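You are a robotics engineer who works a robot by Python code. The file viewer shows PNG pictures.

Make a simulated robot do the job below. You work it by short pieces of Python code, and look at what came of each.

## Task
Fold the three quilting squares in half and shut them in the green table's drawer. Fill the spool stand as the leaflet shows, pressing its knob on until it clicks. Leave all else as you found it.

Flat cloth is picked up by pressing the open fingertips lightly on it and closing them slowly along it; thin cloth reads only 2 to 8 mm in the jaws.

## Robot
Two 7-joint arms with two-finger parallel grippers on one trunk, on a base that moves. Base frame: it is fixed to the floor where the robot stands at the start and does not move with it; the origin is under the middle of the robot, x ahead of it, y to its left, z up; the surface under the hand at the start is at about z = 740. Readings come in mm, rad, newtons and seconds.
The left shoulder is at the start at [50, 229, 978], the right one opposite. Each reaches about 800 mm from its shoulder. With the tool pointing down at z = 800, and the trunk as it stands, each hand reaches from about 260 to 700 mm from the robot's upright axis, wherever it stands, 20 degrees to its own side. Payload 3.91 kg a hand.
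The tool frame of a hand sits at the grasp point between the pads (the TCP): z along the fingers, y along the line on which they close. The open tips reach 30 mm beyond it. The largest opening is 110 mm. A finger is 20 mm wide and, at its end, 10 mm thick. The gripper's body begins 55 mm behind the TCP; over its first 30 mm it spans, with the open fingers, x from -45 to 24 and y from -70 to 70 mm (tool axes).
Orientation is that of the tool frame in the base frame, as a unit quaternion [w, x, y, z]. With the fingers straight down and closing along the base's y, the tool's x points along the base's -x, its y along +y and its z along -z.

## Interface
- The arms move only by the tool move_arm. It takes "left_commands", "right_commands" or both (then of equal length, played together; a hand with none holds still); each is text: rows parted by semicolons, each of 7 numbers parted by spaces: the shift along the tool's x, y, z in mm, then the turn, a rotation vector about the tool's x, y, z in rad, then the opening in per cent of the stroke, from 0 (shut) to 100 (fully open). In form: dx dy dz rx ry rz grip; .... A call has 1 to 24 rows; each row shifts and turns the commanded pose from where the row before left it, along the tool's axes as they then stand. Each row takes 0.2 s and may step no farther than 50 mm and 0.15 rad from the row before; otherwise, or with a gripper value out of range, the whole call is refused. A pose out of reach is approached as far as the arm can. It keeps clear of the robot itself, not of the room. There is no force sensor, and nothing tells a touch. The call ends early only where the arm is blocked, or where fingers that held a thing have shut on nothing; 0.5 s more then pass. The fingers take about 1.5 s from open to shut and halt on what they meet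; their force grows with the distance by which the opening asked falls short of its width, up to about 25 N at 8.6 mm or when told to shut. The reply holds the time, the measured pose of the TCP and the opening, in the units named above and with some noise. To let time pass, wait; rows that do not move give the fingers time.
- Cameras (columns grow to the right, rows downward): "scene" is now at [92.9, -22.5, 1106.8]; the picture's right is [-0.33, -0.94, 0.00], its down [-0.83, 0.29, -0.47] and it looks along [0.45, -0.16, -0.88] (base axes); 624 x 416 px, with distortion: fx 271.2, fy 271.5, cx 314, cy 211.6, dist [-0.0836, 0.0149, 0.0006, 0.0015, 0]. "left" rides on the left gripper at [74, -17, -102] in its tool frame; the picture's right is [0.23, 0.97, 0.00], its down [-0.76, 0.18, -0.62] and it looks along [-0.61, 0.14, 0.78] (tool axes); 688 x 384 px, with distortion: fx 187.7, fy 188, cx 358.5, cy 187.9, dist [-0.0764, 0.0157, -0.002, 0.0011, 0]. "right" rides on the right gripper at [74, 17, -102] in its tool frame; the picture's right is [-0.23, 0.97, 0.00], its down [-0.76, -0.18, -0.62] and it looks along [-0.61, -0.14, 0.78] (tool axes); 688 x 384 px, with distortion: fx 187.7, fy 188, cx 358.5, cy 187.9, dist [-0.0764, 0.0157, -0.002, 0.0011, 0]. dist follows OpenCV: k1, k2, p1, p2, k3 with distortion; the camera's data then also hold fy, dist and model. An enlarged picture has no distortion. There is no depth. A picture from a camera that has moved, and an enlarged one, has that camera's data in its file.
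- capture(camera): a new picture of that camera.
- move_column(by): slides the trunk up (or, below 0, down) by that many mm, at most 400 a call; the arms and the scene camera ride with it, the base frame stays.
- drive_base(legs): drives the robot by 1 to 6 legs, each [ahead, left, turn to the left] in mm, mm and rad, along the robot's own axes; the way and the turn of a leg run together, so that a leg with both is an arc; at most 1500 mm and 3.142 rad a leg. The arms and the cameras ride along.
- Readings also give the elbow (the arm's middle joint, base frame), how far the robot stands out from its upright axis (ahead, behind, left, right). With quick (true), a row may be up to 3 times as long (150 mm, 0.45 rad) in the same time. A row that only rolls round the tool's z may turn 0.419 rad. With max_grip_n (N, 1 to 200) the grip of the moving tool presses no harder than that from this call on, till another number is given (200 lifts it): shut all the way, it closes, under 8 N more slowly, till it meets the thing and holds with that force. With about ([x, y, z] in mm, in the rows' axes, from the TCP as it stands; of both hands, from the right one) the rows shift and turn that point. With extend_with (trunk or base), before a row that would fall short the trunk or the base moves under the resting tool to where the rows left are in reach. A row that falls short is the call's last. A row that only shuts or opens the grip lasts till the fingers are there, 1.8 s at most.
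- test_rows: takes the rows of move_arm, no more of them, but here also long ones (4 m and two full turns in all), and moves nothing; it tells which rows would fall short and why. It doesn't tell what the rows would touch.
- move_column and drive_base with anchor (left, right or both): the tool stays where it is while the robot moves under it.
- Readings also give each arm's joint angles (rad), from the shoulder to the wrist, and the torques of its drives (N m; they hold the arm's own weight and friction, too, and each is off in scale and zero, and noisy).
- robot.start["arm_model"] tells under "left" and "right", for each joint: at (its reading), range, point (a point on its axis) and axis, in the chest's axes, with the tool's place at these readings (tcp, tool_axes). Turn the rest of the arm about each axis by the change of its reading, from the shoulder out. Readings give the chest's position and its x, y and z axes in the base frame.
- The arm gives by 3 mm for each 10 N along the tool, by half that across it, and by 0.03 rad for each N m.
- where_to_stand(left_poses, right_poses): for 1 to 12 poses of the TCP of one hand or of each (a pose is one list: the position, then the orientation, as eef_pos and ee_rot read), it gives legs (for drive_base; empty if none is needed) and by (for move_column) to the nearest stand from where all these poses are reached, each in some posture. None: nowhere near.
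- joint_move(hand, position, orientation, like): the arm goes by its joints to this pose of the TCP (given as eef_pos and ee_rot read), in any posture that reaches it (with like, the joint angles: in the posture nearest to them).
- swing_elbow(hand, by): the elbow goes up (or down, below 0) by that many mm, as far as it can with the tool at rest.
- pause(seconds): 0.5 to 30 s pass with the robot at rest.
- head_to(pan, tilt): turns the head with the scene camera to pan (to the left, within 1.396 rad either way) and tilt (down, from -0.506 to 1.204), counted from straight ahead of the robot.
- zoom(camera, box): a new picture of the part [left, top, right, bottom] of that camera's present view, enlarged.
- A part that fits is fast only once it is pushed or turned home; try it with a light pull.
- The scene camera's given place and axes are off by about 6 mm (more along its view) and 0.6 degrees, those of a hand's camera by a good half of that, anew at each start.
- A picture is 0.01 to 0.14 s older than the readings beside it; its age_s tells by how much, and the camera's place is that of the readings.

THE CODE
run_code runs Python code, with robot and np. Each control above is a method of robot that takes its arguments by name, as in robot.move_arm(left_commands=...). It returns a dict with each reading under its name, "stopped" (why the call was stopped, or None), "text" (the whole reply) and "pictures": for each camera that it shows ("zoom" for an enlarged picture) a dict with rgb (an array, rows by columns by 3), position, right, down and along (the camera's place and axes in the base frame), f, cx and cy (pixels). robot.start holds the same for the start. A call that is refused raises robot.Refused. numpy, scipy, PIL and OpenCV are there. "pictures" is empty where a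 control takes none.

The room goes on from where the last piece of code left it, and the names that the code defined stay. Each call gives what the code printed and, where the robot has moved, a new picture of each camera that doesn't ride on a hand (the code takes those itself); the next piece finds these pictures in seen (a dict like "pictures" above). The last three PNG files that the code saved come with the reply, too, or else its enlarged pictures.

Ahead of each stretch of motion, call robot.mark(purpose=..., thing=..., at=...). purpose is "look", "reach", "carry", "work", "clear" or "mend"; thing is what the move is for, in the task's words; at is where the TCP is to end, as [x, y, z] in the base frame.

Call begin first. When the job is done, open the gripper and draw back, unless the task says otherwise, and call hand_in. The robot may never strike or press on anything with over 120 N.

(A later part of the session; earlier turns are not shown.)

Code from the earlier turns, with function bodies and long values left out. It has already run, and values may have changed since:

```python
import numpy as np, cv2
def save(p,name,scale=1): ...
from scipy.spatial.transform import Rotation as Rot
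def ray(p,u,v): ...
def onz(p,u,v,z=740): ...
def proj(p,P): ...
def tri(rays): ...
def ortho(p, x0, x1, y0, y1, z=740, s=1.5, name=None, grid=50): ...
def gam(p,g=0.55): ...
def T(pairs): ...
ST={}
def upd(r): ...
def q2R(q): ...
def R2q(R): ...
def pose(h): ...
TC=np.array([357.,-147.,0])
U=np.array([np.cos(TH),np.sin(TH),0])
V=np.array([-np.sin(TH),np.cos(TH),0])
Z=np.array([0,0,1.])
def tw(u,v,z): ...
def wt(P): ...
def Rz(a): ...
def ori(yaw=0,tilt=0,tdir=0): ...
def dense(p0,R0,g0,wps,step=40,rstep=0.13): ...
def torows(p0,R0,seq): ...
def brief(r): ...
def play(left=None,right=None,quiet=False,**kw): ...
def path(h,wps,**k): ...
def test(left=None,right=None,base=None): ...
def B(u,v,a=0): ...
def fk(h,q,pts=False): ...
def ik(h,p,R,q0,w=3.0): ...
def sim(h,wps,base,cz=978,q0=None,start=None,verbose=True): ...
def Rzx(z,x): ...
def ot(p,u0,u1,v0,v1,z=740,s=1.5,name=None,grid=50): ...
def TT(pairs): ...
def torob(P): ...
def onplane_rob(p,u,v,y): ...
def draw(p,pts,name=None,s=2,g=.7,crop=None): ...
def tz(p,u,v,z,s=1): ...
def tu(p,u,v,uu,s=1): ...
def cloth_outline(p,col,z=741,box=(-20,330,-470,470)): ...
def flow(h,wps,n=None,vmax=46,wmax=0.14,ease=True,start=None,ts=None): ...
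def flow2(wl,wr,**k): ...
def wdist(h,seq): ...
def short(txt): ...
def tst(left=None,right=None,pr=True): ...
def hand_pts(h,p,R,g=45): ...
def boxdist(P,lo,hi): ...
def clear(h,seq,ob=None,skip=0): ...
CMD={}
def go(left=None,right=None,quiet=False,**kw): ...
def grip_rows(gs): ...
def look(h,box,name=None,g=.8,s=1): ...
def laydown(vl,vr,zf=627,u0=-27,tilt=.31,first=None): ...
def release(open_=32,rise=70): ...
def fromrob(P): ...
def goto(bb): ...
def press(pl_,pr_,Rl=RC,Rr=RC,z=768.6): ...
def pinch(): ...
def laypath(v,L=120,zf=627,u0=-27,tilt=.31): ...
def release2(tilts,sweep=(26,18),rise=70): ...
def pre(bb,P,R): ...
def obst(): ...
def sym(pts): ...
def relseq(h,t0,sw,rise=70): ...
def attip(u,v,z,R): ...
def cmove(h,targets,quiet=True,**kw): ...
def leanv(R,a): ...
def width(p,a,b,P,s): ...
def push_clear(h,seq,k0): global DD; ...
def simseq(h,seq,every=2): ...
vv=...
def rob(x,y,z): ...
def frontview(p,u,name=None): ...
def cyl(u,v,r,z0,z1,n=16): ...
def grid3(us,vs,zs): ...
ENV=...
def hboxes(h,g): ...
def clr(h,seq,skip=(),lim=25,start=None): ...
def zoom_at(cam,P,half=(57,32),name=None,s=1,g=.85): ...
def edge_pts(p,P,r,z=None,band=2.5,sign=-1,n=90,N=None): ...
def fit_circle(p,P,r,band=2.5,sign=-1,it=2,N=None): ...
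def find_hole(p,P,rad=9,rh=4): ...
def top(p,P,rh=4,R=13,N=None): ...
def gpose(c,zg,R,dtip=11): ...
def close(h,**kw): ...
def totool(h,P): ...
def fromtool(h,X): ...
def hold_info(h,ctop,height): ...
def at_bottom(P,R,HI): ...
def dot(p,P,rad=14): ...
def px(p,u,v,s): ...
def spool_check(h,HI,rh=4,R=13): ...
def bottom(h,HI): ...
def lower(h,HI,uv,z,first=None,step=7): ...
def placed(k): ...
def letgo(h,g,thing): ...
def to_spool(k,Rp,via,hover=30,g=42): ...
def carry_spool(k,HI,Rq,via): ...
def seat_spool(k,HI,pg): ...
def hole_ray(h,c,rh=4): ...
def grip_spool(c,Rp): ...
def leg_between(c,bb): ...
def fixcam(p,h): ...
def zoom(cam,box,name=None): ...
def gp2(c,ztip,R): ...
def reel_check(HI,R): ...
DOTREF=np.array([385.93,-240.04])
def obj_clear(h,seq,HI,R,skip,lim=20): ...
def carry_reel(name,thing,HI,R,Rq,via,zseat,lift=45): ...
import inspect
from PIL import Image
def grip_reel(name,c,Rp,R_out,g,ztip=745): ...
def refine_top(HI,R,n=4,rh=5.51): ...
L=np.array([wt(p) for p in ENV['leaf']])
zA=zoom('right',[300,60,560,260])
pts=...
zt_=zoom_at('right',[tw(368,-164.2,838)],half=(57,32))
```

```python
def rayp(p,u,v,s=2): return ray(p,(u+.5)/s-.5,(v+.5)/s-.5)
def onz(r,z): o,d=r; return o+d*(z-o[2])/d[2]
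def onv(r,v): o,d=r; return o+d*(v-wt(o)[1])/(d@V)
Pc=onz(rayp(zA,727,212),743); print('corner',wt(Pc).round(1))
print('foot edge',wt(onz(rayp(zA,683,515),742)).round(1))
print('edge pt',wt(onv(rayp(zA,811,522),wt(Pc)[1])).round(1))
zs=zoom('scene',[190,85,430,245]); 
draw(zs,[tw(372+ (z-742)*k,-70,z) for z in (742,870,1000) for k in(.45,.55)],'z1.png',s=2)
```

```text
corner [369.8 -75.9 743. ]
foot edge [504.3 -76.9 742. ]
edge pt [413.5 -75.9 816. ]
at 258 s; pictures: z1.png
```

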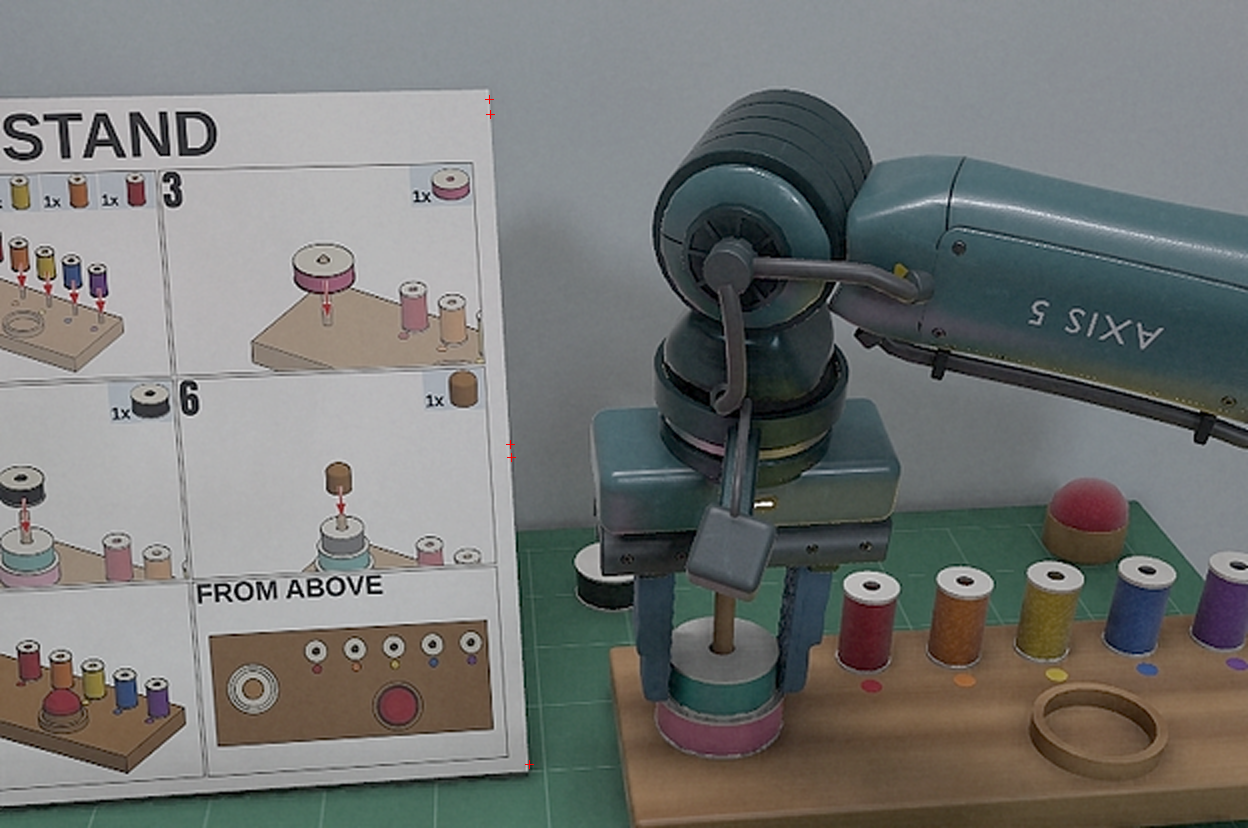

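```python
ENV['leaf_old']=ENV.get('leaf_old',ENV['leaf']); LEAF_OLD=ENV.pop('leaf_old')
face=[tw(370+.6*(z-743)+d,v,z) for z in np.arange(743,1008,4) for d in(0,5) for v in list(np.arange(-79,-20,6))+list(np.arange(-10,355,15))]
foot=[tw(u,v,744) for u in np.arange(370,540,5) for v in(-79,-70,-50)]
ENV['leaf']=np.array(face+foot)
ENV.pop('teal',None); ENV['stack']=np.vstack([cyl(368,-166,28,769,790,24),cyl(368,-166,24.6,790,810,24)]); ENV['tall']=cyl(368,-166,4.5,790,844,8)
cb=tw(520,-131.5,762); ENV['black']=cyl(520,-133.7,20.8,742,762,24)
p0,R0,_=CMD['right']
for yaw,tl in[(0,.15),(.3,.25),(.45,.25),(.45,.3),(.6,.25),(.6,.3),(.75,.25)]:
    Rp=ori(yaw,tl,yaw); g=(41.6+22)/1.1
    gp=gp2(cb,746,Rp)-Rp[:,1]*2.2
    hov=gp-Rp[:,2]*36-V*12
    wps=[(p0+Z*42,R0,56),(p0+Z*74+U*22-V*4,R0,56),(hov+Z*42-U*25-V*18,Rp,g),(hov,Rp,g)]
    sr=flow('right',wps,start=(p0+Z*1.2,R0,56),vmax=38)
    full=sr+[(gp-Rp[:,2]*18-V*2,Rp,g),(gp,Rp,g)]
    print(yaw,tl,len(sr),clr('right',full,skip=['board','stack'],start=(p0+Z*1.2,R0,56),lim=40),clr('right',[(gp,Rp,g)],lim=40),tst(right=full)[:250])
```

```text
every row is in reach
0 0.15 8 {'tall': 25, 'red': 29, 'leaf': -1, 'black': 9} {'leaf': 1, 'tall': 39, 'black': 11} every row is in reach
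every row is in reach
0.3 0.25 8 {'tall': 22, 'red': 29, 'leaf': 1, 'black': 9, 'wall': 39} {'leaf': 2, 'wall': 39, 'tall': 22, 'black': 11, 'stack': 26} every row is in reach
every row is in reach
0.45 0.25 9 {'tall': 18, 'red': 29, 'leaf': 4, 'black': 9, 'wall': 30} {'leaf': 4, 'wall': 30, 'tall': 19, 'black': 11, 'stack': 25} every row is in reach
every row is in reach
0.45 0.3 9 {'tall': 12, 'red': 29, 'leaf': 4, 'black': 9, 'wall': 34} {'leaf': 7, 'wall': 34, 'tall': 13, 'black': 11, 'red': 35, 'stack': 19} every row is in reach
right hand would fall short: row 8, 9, 10 (row 8: joint 7 at its end (1 is at the shoulder); short by 8.0 mm and 0.017 rad; another posture of the arm reaches the last pose; with extend_with the robot looks for a place from which the rows are in reach)
0.6 0.25 10 {'tall': 20, 'red': 29, 'leaf': 6, 'wall': 23, 'black': 9} {'leaf': 6, 'wall': 23, 'tall': 20, 'black': 11, 'red': 31, 'stack': 25} right hand would fall short: row 8, 9, 10 (row 8: joint 7 at its end (1 is at the shoulder); short by 8.0 mm and 0.017 rad; another posture of the arm reaches the last pose; with extend_with the robot looks for a place from which the rows are in reac
right hand would fall short: row 9, 10 (row 9: joint 7 at its end (1 is at the shoulder); short by 28.0 mm and 0.0 rad; another posture of the arm reaches the last pose; with extend_with the robot looks for a place from which the rows are in reach)
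0.6 0.3 10 {'tall': 17, 'red': 24, 'leaf': 5, 'black': 9, 'wall': 27} {'leaf': 9, 'wall': 27, 'tall': 17, 'black': 11, 'red': 24, 'stack': 19} right hand would fall short: row 9, 10 (row 9: joint 7 at its end (1 is at the shoulder); short by 28.0 mm and 0.0 rad; another posture of the arm reaches the last pose; with extend_with the robot looks for a place from which the rows are in reach)
right hand would fall short: row 8, 9, 10, 11 (row 8: joint 7 at its end (1 is at the shoulder); short by 3.0 mm and 0.017 rad; another posture of the arm reaches the last pose; with extend_with the robot looks for a place from which the rows are in reach)
0.75 0.25 11 {'tall': 25, 'red': 29, 'leaf': 4, 'wall': 17, 'black': 9} {'leaf': 8, 'wall': 17, 'tall': 36, 'black': 10, 'red': 30, 'stack': 30} right hand would fall short: row 8, 9, 10, 11 (row 8: joint 7 at its end (1 is at the shoulder); short by 3.0 mm and 0.017 rad; another posture of the arm reaches the last pose; with extend_with the robot looks for a place from which the rows are in
at 258 s; pictures: scene
```

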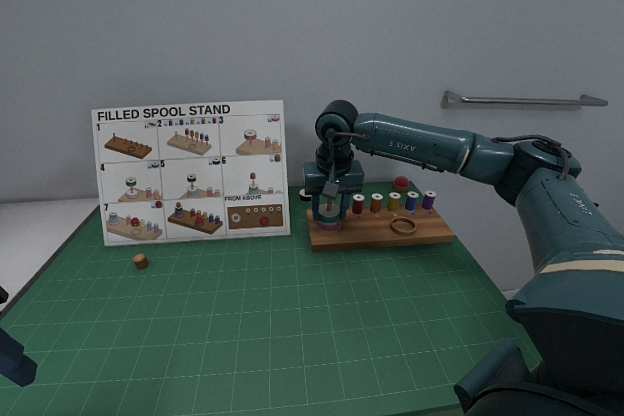

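```python
am=robot.start['arm_model']['right']
print(am.keys() if isinstance(am,dict) else type(am)); print(am)
print(ST['chest position'],ST['chest axes'])
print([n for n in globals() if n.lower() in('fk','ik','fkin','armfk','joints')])
```

```text
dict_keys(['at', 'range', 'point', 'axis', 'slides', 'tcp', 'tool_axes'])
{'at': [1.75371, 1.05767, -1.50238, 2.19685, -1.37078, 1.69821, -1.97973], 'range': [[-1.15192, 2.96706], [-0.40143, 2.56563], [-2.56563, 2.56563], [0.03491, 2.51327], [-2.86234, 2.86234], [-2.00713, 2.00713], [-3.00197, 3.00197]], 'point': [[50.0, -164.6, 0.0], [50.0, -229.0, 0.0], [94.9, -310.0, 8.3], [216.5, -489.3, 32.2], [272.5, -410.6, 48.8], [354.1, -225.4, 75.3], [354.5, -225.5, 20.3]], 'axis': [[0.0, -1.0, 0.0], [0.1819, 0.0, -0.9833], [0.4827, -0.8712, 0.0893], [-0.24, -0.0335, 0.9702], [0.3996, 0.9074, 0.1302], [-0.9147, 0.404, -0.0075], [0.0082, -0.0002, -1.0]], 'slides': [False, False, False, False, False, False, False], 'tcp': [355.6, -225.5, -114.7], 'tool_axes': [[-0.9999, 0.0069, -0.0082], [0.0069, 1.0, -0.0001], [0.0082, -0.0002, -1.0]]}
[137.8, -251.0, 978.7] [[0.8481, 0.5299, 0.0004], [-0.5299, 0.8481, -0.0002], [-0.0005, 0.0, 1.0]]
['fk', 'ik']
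at 258 s; pictures: none, as the robot has not moved
```

```python
def chain(h,q):
    am=robot.start['arm_model'][h]; Rm=np.eye(3); t=np.zeros(3); out=[]
    C=np.array(ST['chest axes']).T; c0=np.array(ST['chest position'])
    for i in range(7):
        a=Rm@np.array(am['axis'][i]); p=Rm@np.array(am['point'][i])+t; out.append((c0+C@p,C@a))
        Q=Rot.from_rotvec(a/np.linalg.norm(a)*(q[i]-am['at'][i])).as_matrix(); Rm=Q@Rm; t=Q@(t-p)+p
    return out,c0+C@(Rm@np.array(am['tcp'])+t),C@Rm@np.array(am['tool_axes']).T
J,tp,tR=chain('right',ST['right_joint angles']); print(wt(tp),wt(pose('right')[0]),wt(J[5][0]),wt(TC+J[5][1]))
def ring(c,a,r,n=24):
    e1=np.cross(a,[.3,.2,.9]); e1/=np.linalg.norm(e1); e2=np.cross(a,e1); return [c+r*(e1*np.cos(t)+e2*np.sin(t)) for t in np.linspace(0,2*np.pi,n,endpoint=False)]
sh=V*6  # right arm's told frame -> scene picture
w,a=J[5]; w=w+sh; pz,Rz_=pose('right')
zs=zoom('scene',[285,85,405,165+30])
draw(zs,ring(w+a*50,a,36)+ring(w-a*50,a,36)+[w+a*k for k in(50,60,70,80)]+ring(pz+sh-Rz_[:,2]*130,Rz_[:,2],40),'z1.png',s=2);
```

```text
[ 363.18211547 -165.71923713  822.00654448] [ 363.26288878 -165.8601629   822.1       ] [ 329.99204476 -165.49638429 1009.09297694] [-0.87878143  0.45084912 -0.15643627]
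at 258 s; pictures: z1.png
```

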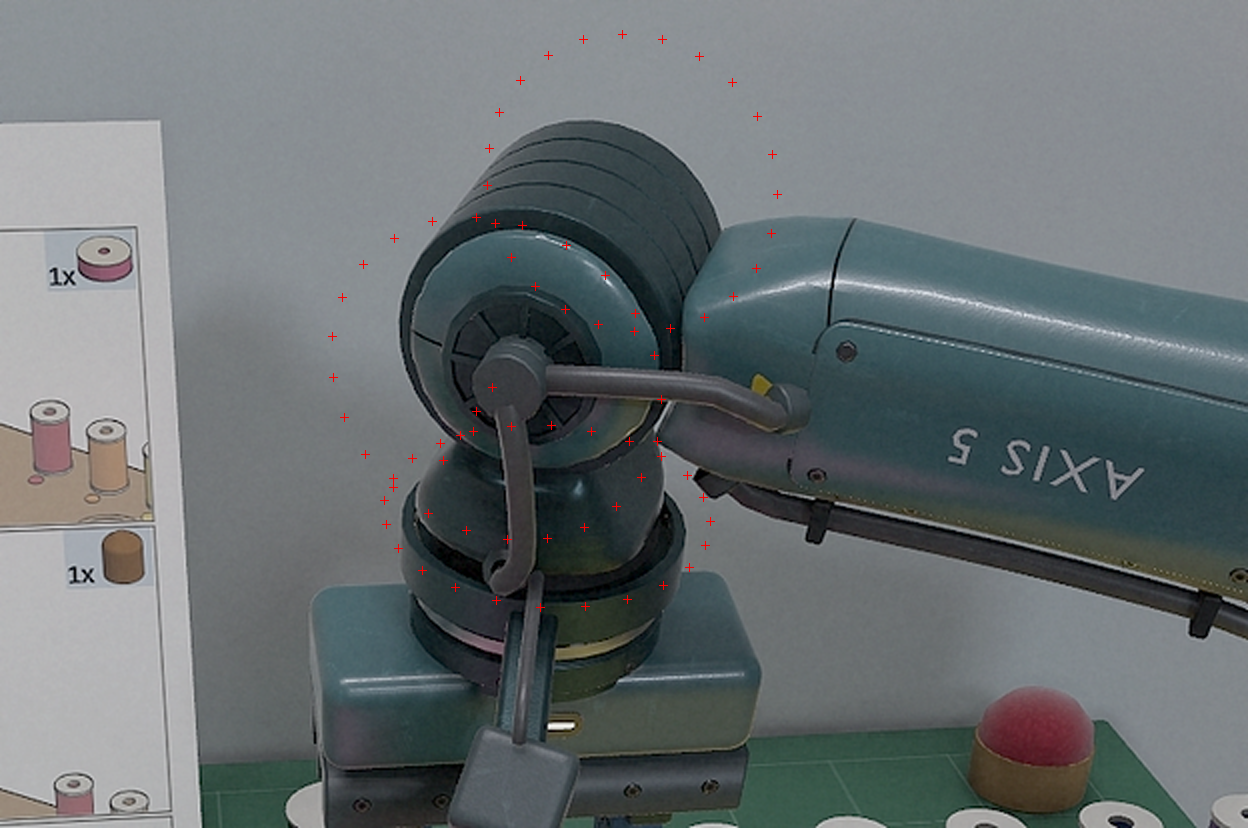

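```python
def clr2(h,seq,start,key='leaf'):
    P=ENV[key]; out={}
    for p,R,g in dense(start[0],start[1],start[2],seq,step=6,rstep=.04):
        Q=(P-p)@R; bx=hboxes(h,g)
        d={'body':boxdist(Q,(-45,-70,-112),(26,70,-55)),'cam':min(boxdist(Q,*bx[2]),boxdist(Q,*bx[3])),'fing':min(boxdist(Q,*b) for b in bx[4:]),
           'ring':np.hypot(np.maximum(np.hypot(Q[:,0],Q[:,1])-42,0),np.maximum(np.maximum(Q[:,2]+110,-190-Q[:,2]),0)).min(),'wrist':np.linalg.norm(Q-[0,0,-190],axis=1).min()-58}
        for k in d: out[k]=min(out.get(k,999),round(float(d[k])))
    return out
for yaw,tl in[(.3,.22),(.35,.25),(.42,.22),(.42,.25)]:
    Rp=ori(yaw,tl,yaw); g=(41.6+26)/1.1
    gp=gp2(cb,746,Rp)-Rp[:,1]*2.2
    hov=gp-Rp[:,2]*36-V*17
    wps=[(p0+Z*42,R0,56),(p0+Z*74+U*22-V*4,R0,56),(hov+Z*42-U*25-V*20,Rp,g),(hov,Rp,g)]
    sr=flow('right',wps,start=(p0+Z*1.2,R0,56),vmax=38)
    full=sr+[(gp-Rp[:,2]*18-V*5,Rp,g),(gp,Rp,g)]
    st=(p0+Z*1.2,R0,56)
    print(yaw,tl,len(sr),clr('right',full,skip=['board','stack','leaf'],start=st,lim=30),clr2('right',full,st),clr2('right',[(gp,Rp,g)],(gp,Rp,g)),tst(right=full)[:80])
```

```text
every row is in reach
0.3 0.22 8 {'tall': 25, 'red': 29, 'black': 8} {'body': 1, 'cam': 38, 'fing': 10, 'ring': 24, 'wrist': 13} {'body': 1, 'cam': 38, 'fing': 10, 'ring': 24, 'wrist': 13} every row is in reach
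every row is in reach
0.35 0.25 8 {'tall': 20, 'red': 29, 'black': 9} {'body': 3, 'cam': 44, 'fing': 11, 'ring': 27, 'wrist': 18} {'body': 3, 'cam': 44, 'fing': 11, 'ring': 27, 'wrist': 18} every row is in reach
every row is in reach
0.42 0.22 8 {'tall': 22, 'red': 29, 'black': 9, 'wall': 30} {'body': 4, 'cam': 48, 'fing': 11, 'ring': 28, 'wrist': 18} {'body': 5, 'cam': 48, 'fing': 11, 'ring': 28, 'wrist': 18} every row is in reach
every row is in reach
0.42 0.25 9 {'tall': 18, 'red': 29, 'black': 9} {'body': 4, 'cam': 49, 'fing': 11, 'ring': 29, 'wrist': 21} {'body': 5, 'cam': 49, 'fing': 11, 'ring': 29, 'wrist': 21} every row is in reach
at 258 s; pictures: scene
```

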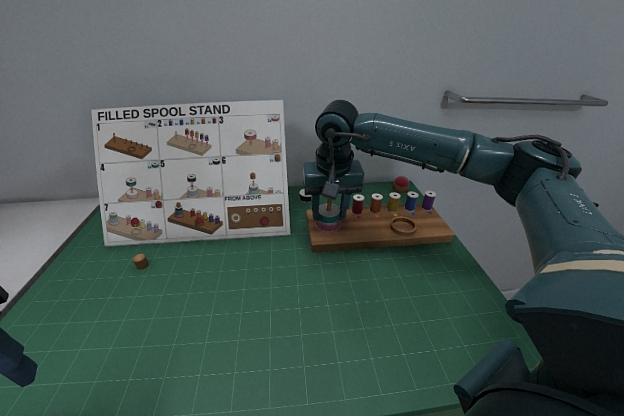

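```python
letgo('right',56,'teal reel')
p0,R0,_=CMD['right']
Rp=ori(.42,.24,.42); g=(41.6+28)/1.1
gp=gp2(cb,746,Rp)-Rp[:,1]*(2.2+7)
hov=gp-Rp[:,2]*38-V*10
robot.mark(purpose="reach",thing="black reel",at=gp.tolist())
wps=[(p0+Z*42,R0,56),(p0+Z*74+U*22-V*4,R0,56),(hov+Z*42-U*25-V*18,Rp,g),(hov,Rp,g)]
sr=flow('right',wps,start=CMD['right'],vmax=36)
full=sr+[(gp-Rp[:,2]*18-V*3,Rp,g),(gp,Rp,g)]
c1=clr('right',full,skip=['board','stack','leaf'],start=CMD['right'],lim=30); c2=clr2('right',full,CMD['right']); t=tst(right=full); print(c1,c2)
if t.startswith('every') and min(c2.values())>8:
    cmove('right',sr)
    z=zoom_at('right',[cb],half=(90,50),name='z2.png',s=2)
    c,rr=top(z,cb,rh=5.5,R=20.8)
    look('scene',[250,100,400,200+10],'z1.png',s=2); print(np.round(ST['right_joint angles'],2))
```

```text
every row is in reach
{'tall': 20, 'red': 29, 'black': 4, 'wall': 28} {'body': 9, 'cam': 56, 'fing': 16, 'ring': 35, 'wrist': 26}
 flange [ 519.42 -134.4   762.  ] r 21.05 e 0.14 n 90 | hole [ 519.99 -134.15  762.  ] r 5.51 e 0.02
[ 1.52  0.74 -1.38  0.94 -1.74  1.43 -2.92]
at 261 s; pictures: scene, z2.png, z1.png
```

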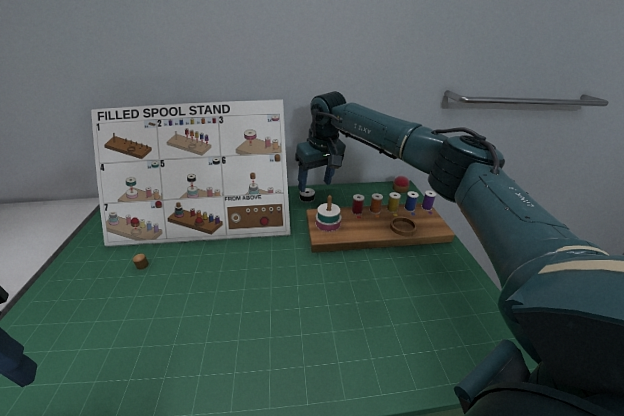

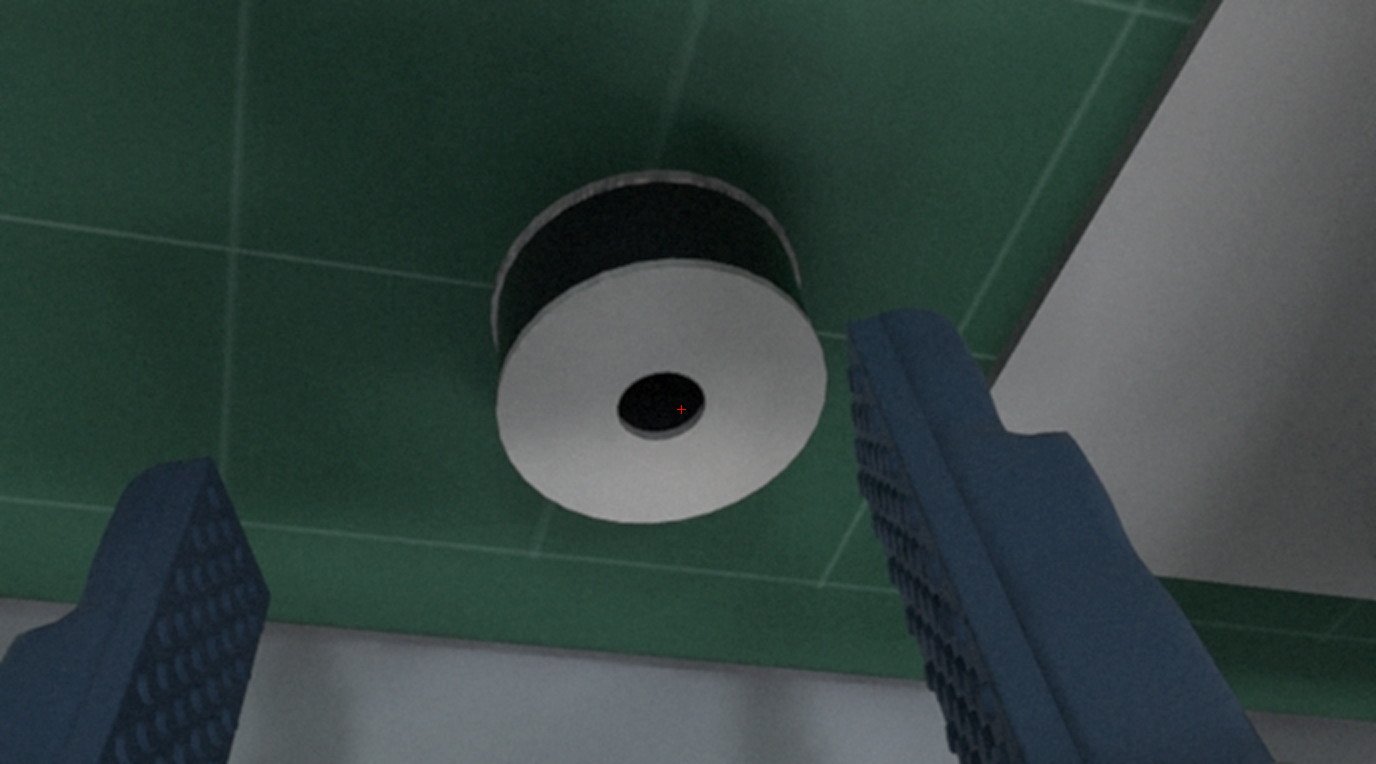

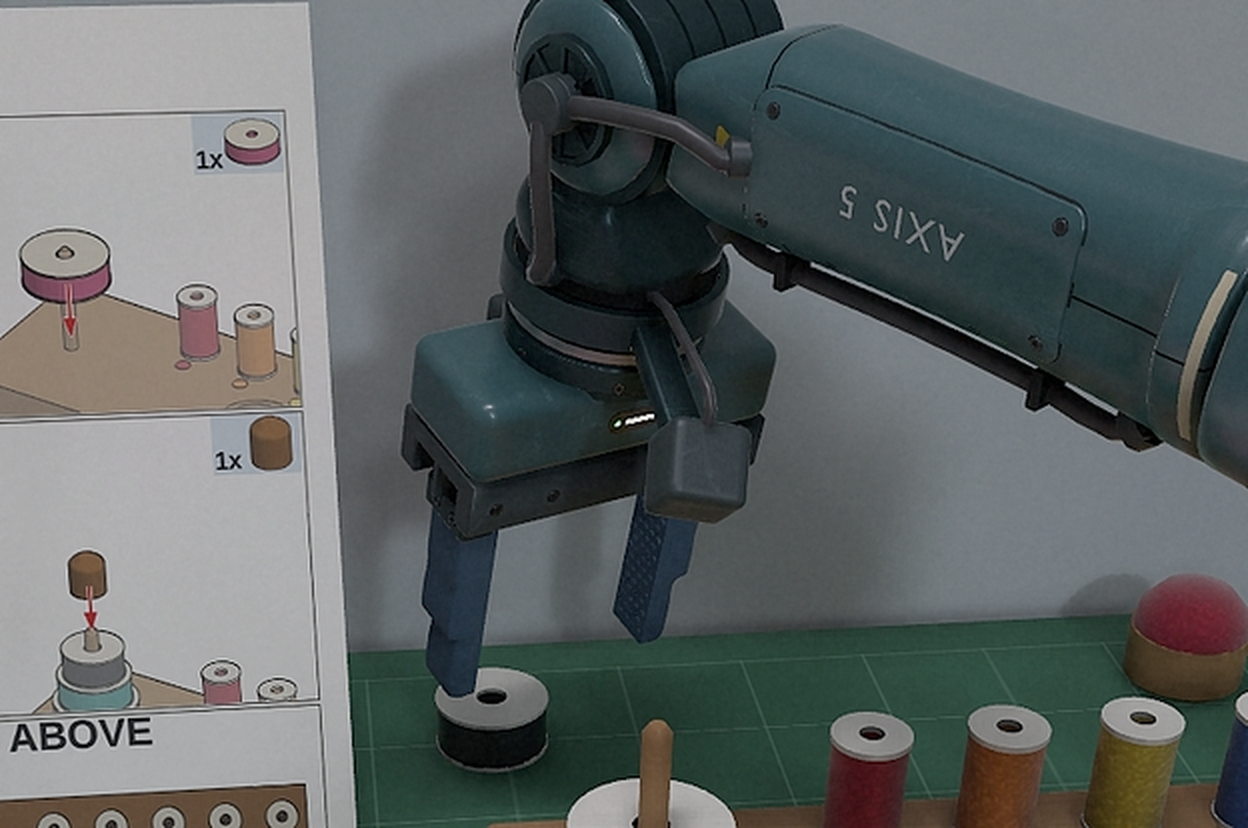

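```python
r0,ca,ra=hole_ray('right',c,5.5)
ENV['black']=cyl(*wt(ca-Rp[:,1]*2.2)[:2],21,742,762,24)
gp=gp2(ca,746,Rp)-Rp[:,1]*(2.2+4)
sr=flow('right',[(gp-Rp[:,2]*20-V*2,Rp,g),(gp,Rp,g)],vmax=15,start=CMD['right'])
print(clr('right',sr,skip=['leaf'],start=CMD['right'],lim=30),clr2('right',sr,CMD['right'])); t=tst(right=sr)
if t.startswith('every'):
    cmove('right',sr); print('lag',(pose('right')[0]-CMD['right'][0]).round(1))
    r1,cb_,rb=hole_ray('right',ca,5.5); P,e=tri([r0,r1]); print('tri',wt(P).round(2),np.round(e,2),'radii %.3f %.3f'%(ra,rb))
    r=close('right')
    cg=cb_-Rp[:,1]*4
    z=zoom_at('right',[cg]); c1=find_hole(z,cg,rh=5.5); _,c1,_=hole_ray('right',c1,5.5)
    HI=hold_info('right',c1,19.5); print(HI['top'].round(2)); t2=refine_top(HI,21,n=2)
    reel_check(HI,21); look('scene',[250,100,400,200+10],'z1.png',s=2)
```

```text
{'tall': 20, 'black': 9, 'wall': 29, 'stack': 26} {'body': 7, 'cam': 55, 'fing': 16, 'ring': 35, 'wrist': 26}
every row is in reach
lag [-0.  -0.2 -0.5]
tri [ 521.2  -133.5   760.63] [0.11 0.11] radii 5.574 5.553
opening 39.8
[-1.93  2.07 13.87]
[[-1.32  2.2  12.95  5.55]
 [-1.36  2.19 13.02  5.55]]
top shift (tool) [ 0.11 -0.03 -0.03] r 5.48 axis [0. 0. 1.]
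at 264 s; pictures: scene, z3.png, z1.png
```

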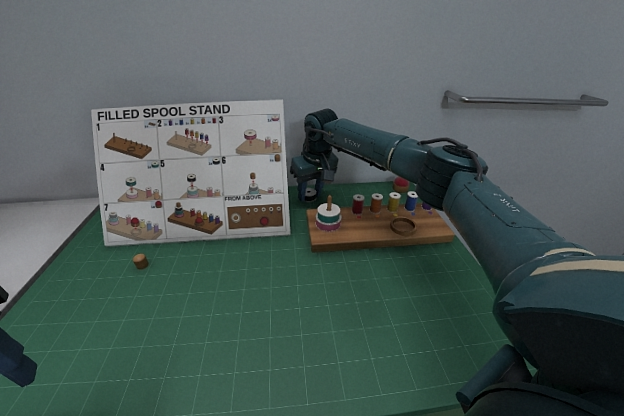

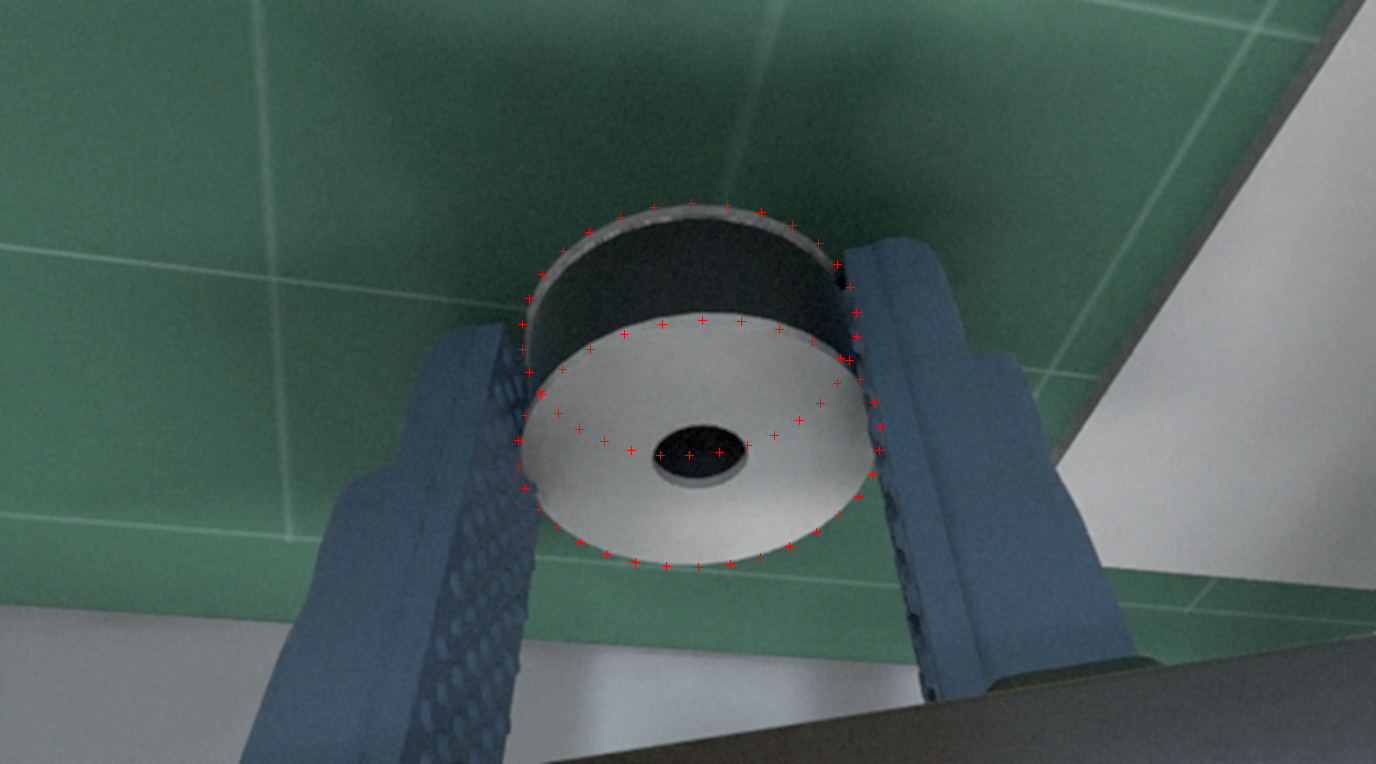

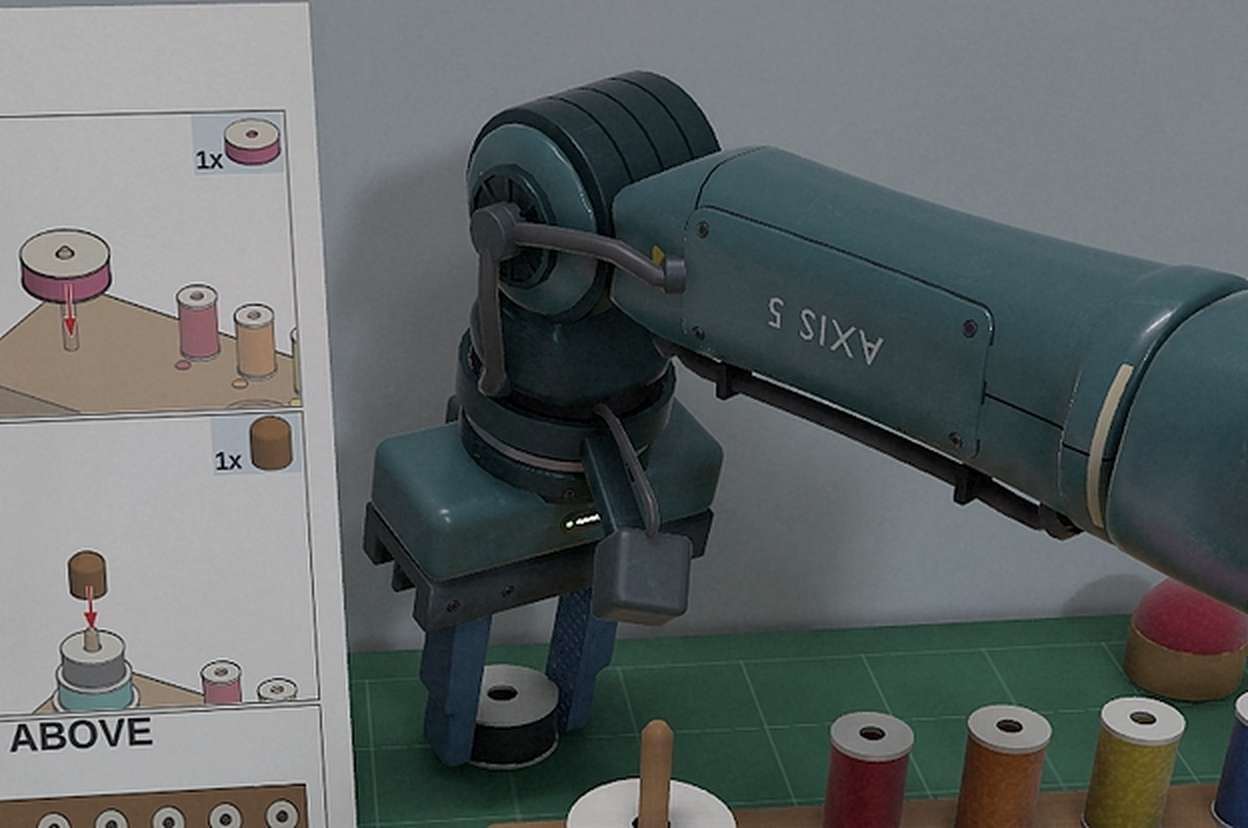

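```python
HI['top']=(HI['top']+t2)/2
Rq=ori(0,.24,0); Rm=ori(.25,.24,.25); Rm2=ori(.08,.24,.08)
POST=np.array([367.5,-164.0])
p0,R0,_=CMD['right']; gg=41.6/1.1
wps=[(p0+Z*32-V*14-U*4,R0,0),(at_bottom(tw(492,-176,835),Rm,HI),Rm,0),(at_bottom(tw(420,-172,863),Rm2,HI),Rm2,0),(at_bottom(tw(*POST,853),Rq,HI),Rq,0)]
sr=flow('right',wps,start=CMD['right'],vmax=34)
sg=[(p,Rr,gg) for p,Rr,_ in sr]+[(at_bottom(tw(*POST,809),Rq,HI),Rq,gg+8)]
c1=clr('right',sg,skip=['black','board','stack','leaf']); c2=clr2('right',sg,(p0,R0,gg)); d=obj_clear('right',sr,HI,21,['black']); print(len(sr),c1,c2,d)
t=tst(right=sr+[(at_bottom(tw(*POST,809),Rq,HI),Rq,0)])
if t.startswith('every') and min(list(c1.values())+list(c2.values())+list(d.values()))>5:
    robot.mark(purpose="carry",thing="black reel onto the tall post",at=at_bottom(tw(*POST,809),Rq,HI).tolist())
    cmove('right',sr)
    z=zoom_at('right',[tw(*DOTREF,767.3)]); dd,r_=dot(z,tw(*DOTREF,767.3),rad=11); off=wt(dd)[:2]-DOTREF; print('dot',wt(dd).round(2),round(r_,2),'off',off.round(2))
    c2=reel_check(HI,21); HI['top']=totool('right',c2); print('bottom',bottom('right',HI).round(2))
    zoom_at('scene',[tw(367,-156,835)],name='z1.png',s=2)
```

```text
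9 {'tall': 17} {'body': 11, 'cam': 57, 'fing': 31, 'ring': 37, 'wrist': 29} {'tall': 9}
every row is in reach
dot [ 386.84 -239.8   767.3 ] 4.97 off [0.91 0.24]
top shift (tool) [ 0.46  0.03 -0.11] r 5.46 axis [-0.003  0.004  1.   ]
bottom [ 366.79 -164.8   852.57]
at 266 s; pictures: scene, z3.png, z1.png
```

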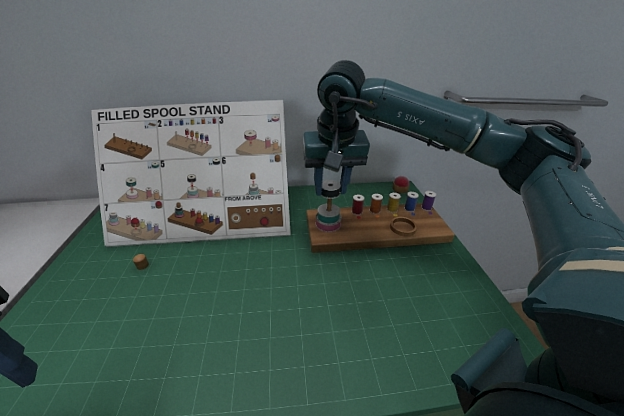

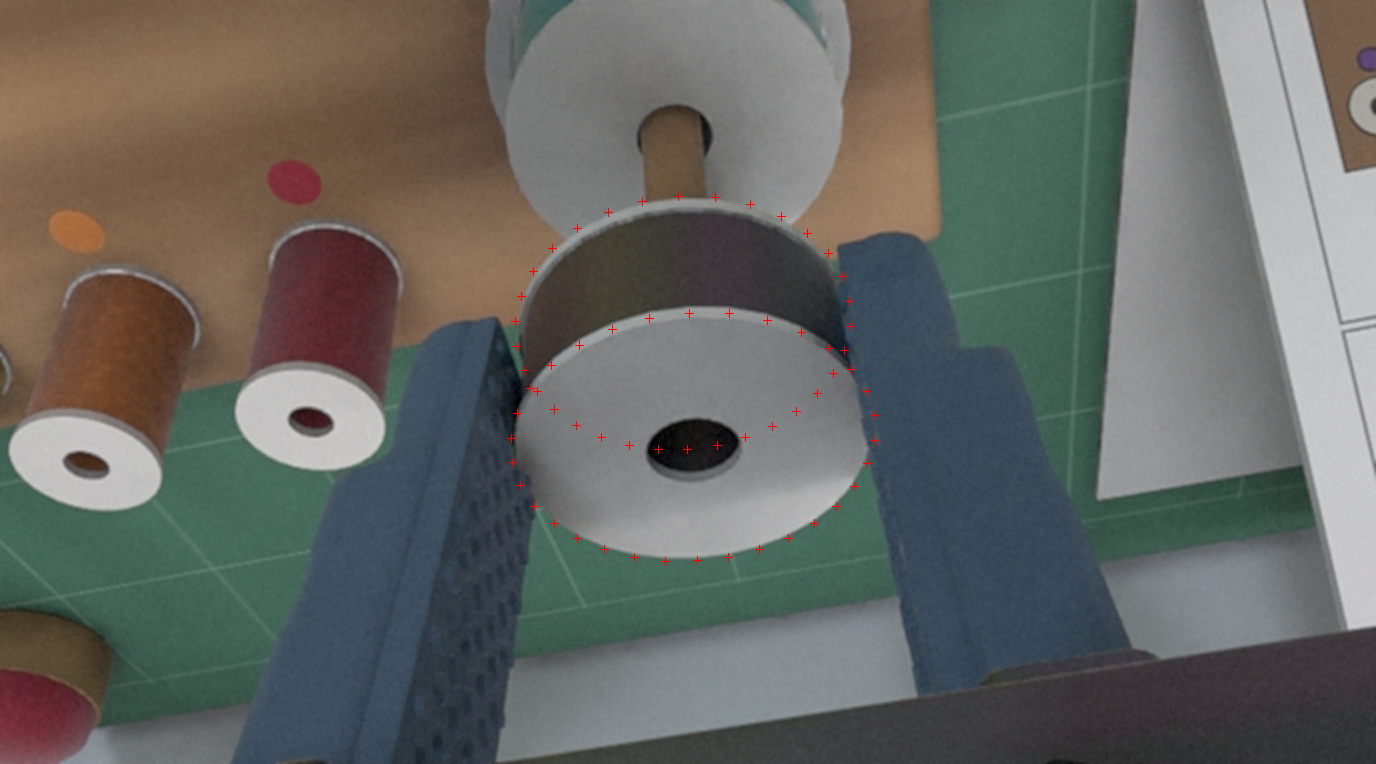

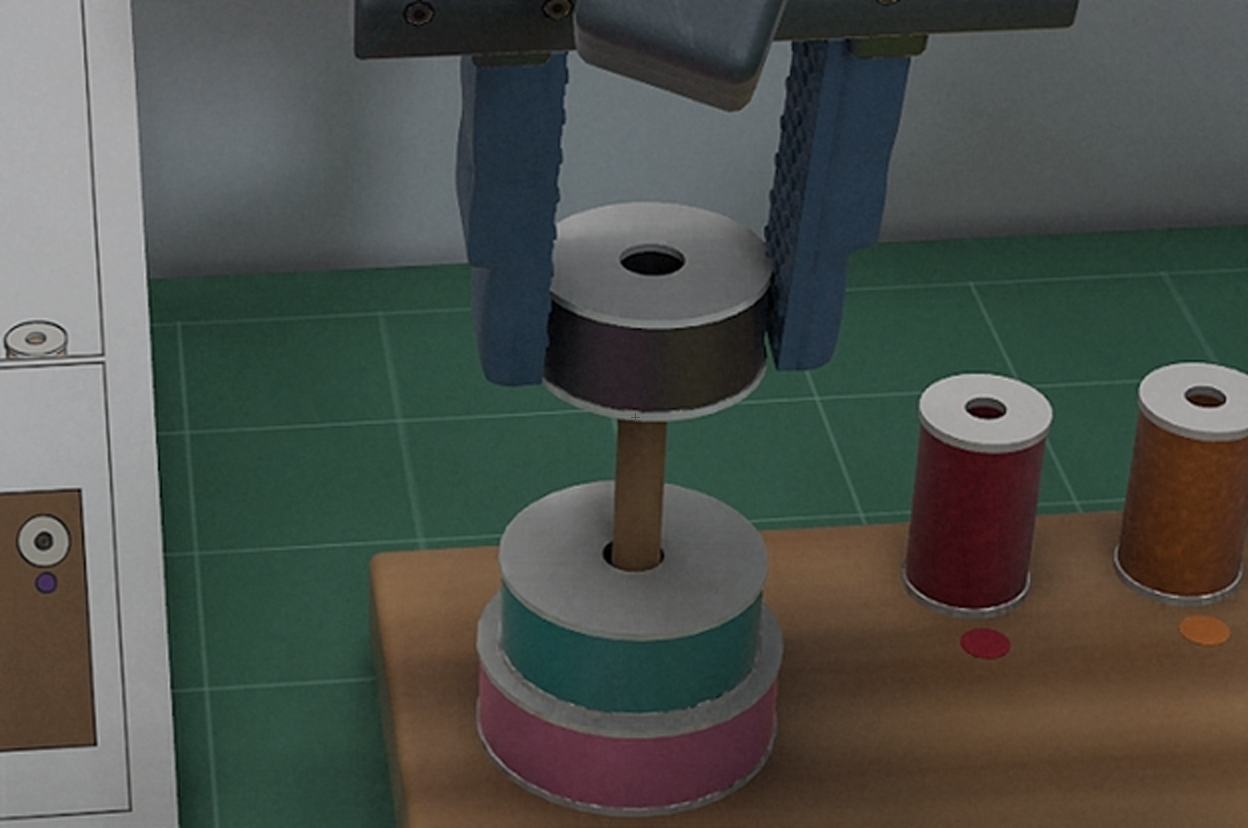

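```python
lag=lower('right',HI,(368.2,-164.4),834)
if lag[2]<1.5:
    lag=lower('right',HI,(368.0,-164.3),808.5,step=10)
z1=zoom_at('scene',[tw(367,-160,825)],name='z1.png',s=2)
c2=reel_check(HI,21)
zk=zoom_at('scene',[tw(301,236,755)],name='z2.png',s=2)
```

```text
bottom [ 368.  -164.1  835.1] lag [-0.5 -0.6  0.6]
bottom [ 368.  -164.3  810.6] lag [-0.6 -0.6  2.7]
top shift (tool) [ 0.09  0.27 -0.02] r 5.52 axis [-0.005  0.002  1.   ]
at 268 s; pictures: scene, z1.png, z3.png, z2.png
```

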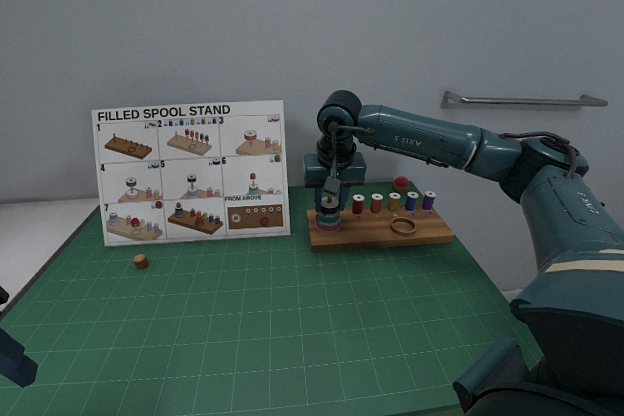

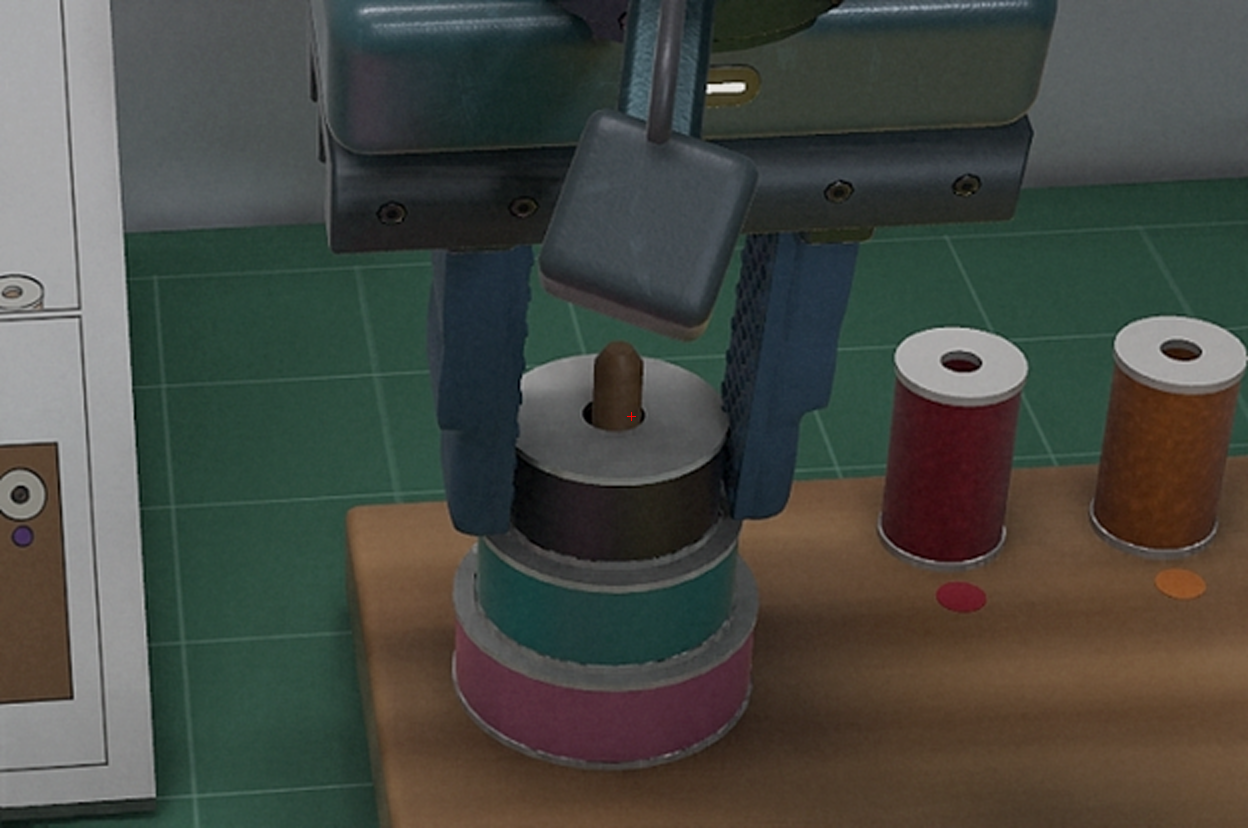

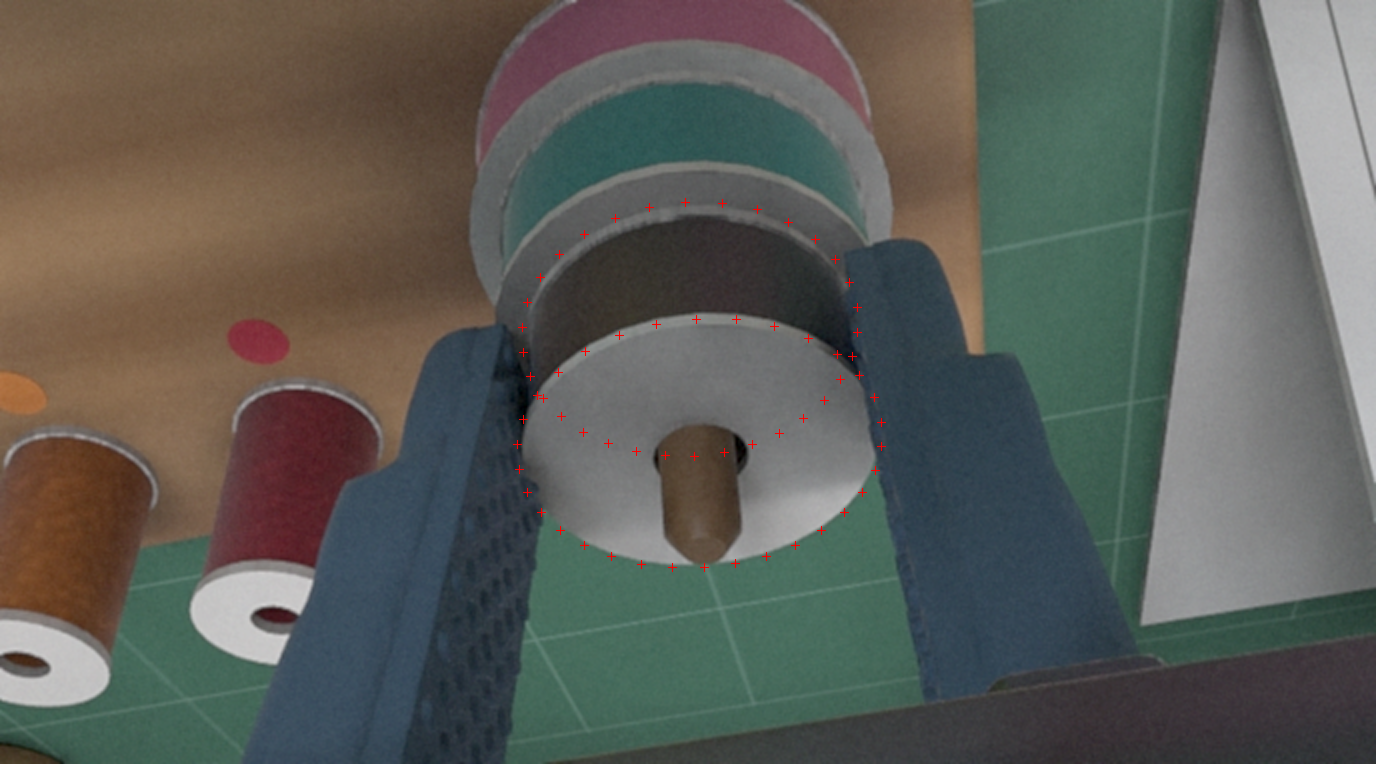

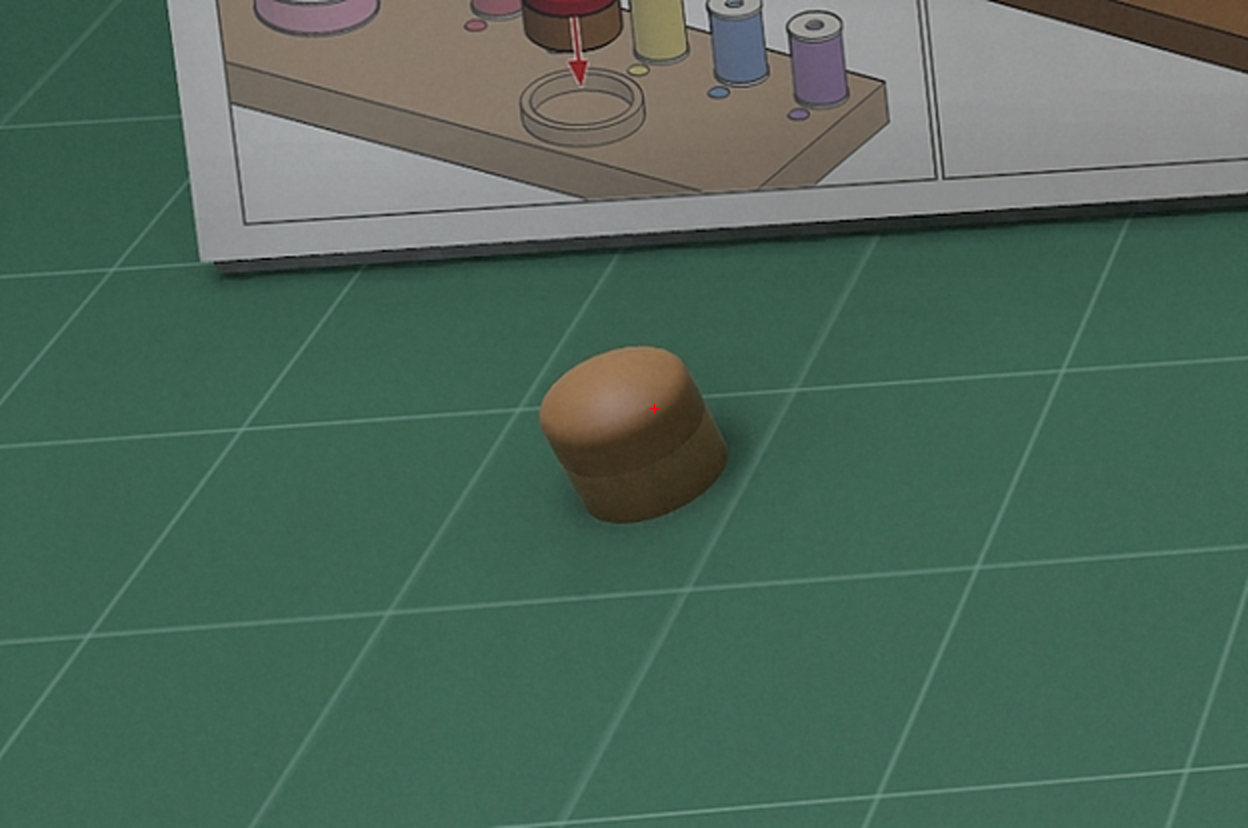

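```python
zb=zoom_at('right',[tw(368,-164.2,840)],half=(57,32))
rA=rayp(zt_,695,458)
draw(zb,[tw(368,-164.2,z) for z in (830,843.4)],'z1.png',s=2)
ck=onz(rayp(zk,655,477),742); print('knob by scene',wt(ck).round(1))
cands=[np.array(x) for x in ring(ck,Z,12.3)+ring(ck+Z*21,Z,12.3)]+[ck+Z*26]
draw(zk,cands,'z2.png',s=2)
ENV.pop('black',None); ENV['stack']=np.vstack([cyl(368,-166,28,769,790,24),cyl(368,-166,24.6,790,810,24),cyl(368,-166,21,810,830,24)]); ENV['tall']=cyl(368,-166,4.5,830,844,8)
p0,R0,_=CMD['right']; ck2=ck-V*7
for yaw,tl in[(.9,.08),(.9,.14),(.9,.2),(.7,.16),(.7,.2)]:
    Rp=ori(yaw,tl,yaw); g=40
    gp=gp2(ck2,748,Rp); hov=gp-Rp[:,2]*55
    wps=[(p0+Z*36,R0,48),(p0+Z*56-U*35+V*35,R0,46),(tw(270,60,880),ori(yaw*.6,(tl+.24)/2,yaw*.6),g),(hov+Z*22-V*30-U*14,Rp,g),(hov,Rp,g)]
    st=(p0+Z*2,R0,48)
    sr=flow('right',wps,start=st,vmax=42); full=sr+[(gp,Rp,g)]
    print(yaw,tl,len(sr),clr('right',full,skip=['board','stack','knob'],start=st,lim=40),tst(right=full)[:60])
```

```text
knob by scene [296.  238.4 742. ]
every row is in reach
0.9 0.08 13 {'tall': 15, 'red': 34} every row is in reach
every row is in reach
0.9 0.14 13 {'tall': 15, 'red': 34} every row is in reach
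every row is in reach
0.9 0.2 13 {'tall': 15, 'red': 34} every row is in reach
every row is in reach
0.7 0.16 13 {'tall': 15, 'red': 34} every row is in reach
every row is in reach
0.7 0.2 13 {'tall': 15, 'red': 34} every row is in reach
at 268 s; pictures: scene, z1.png, z2.png
```

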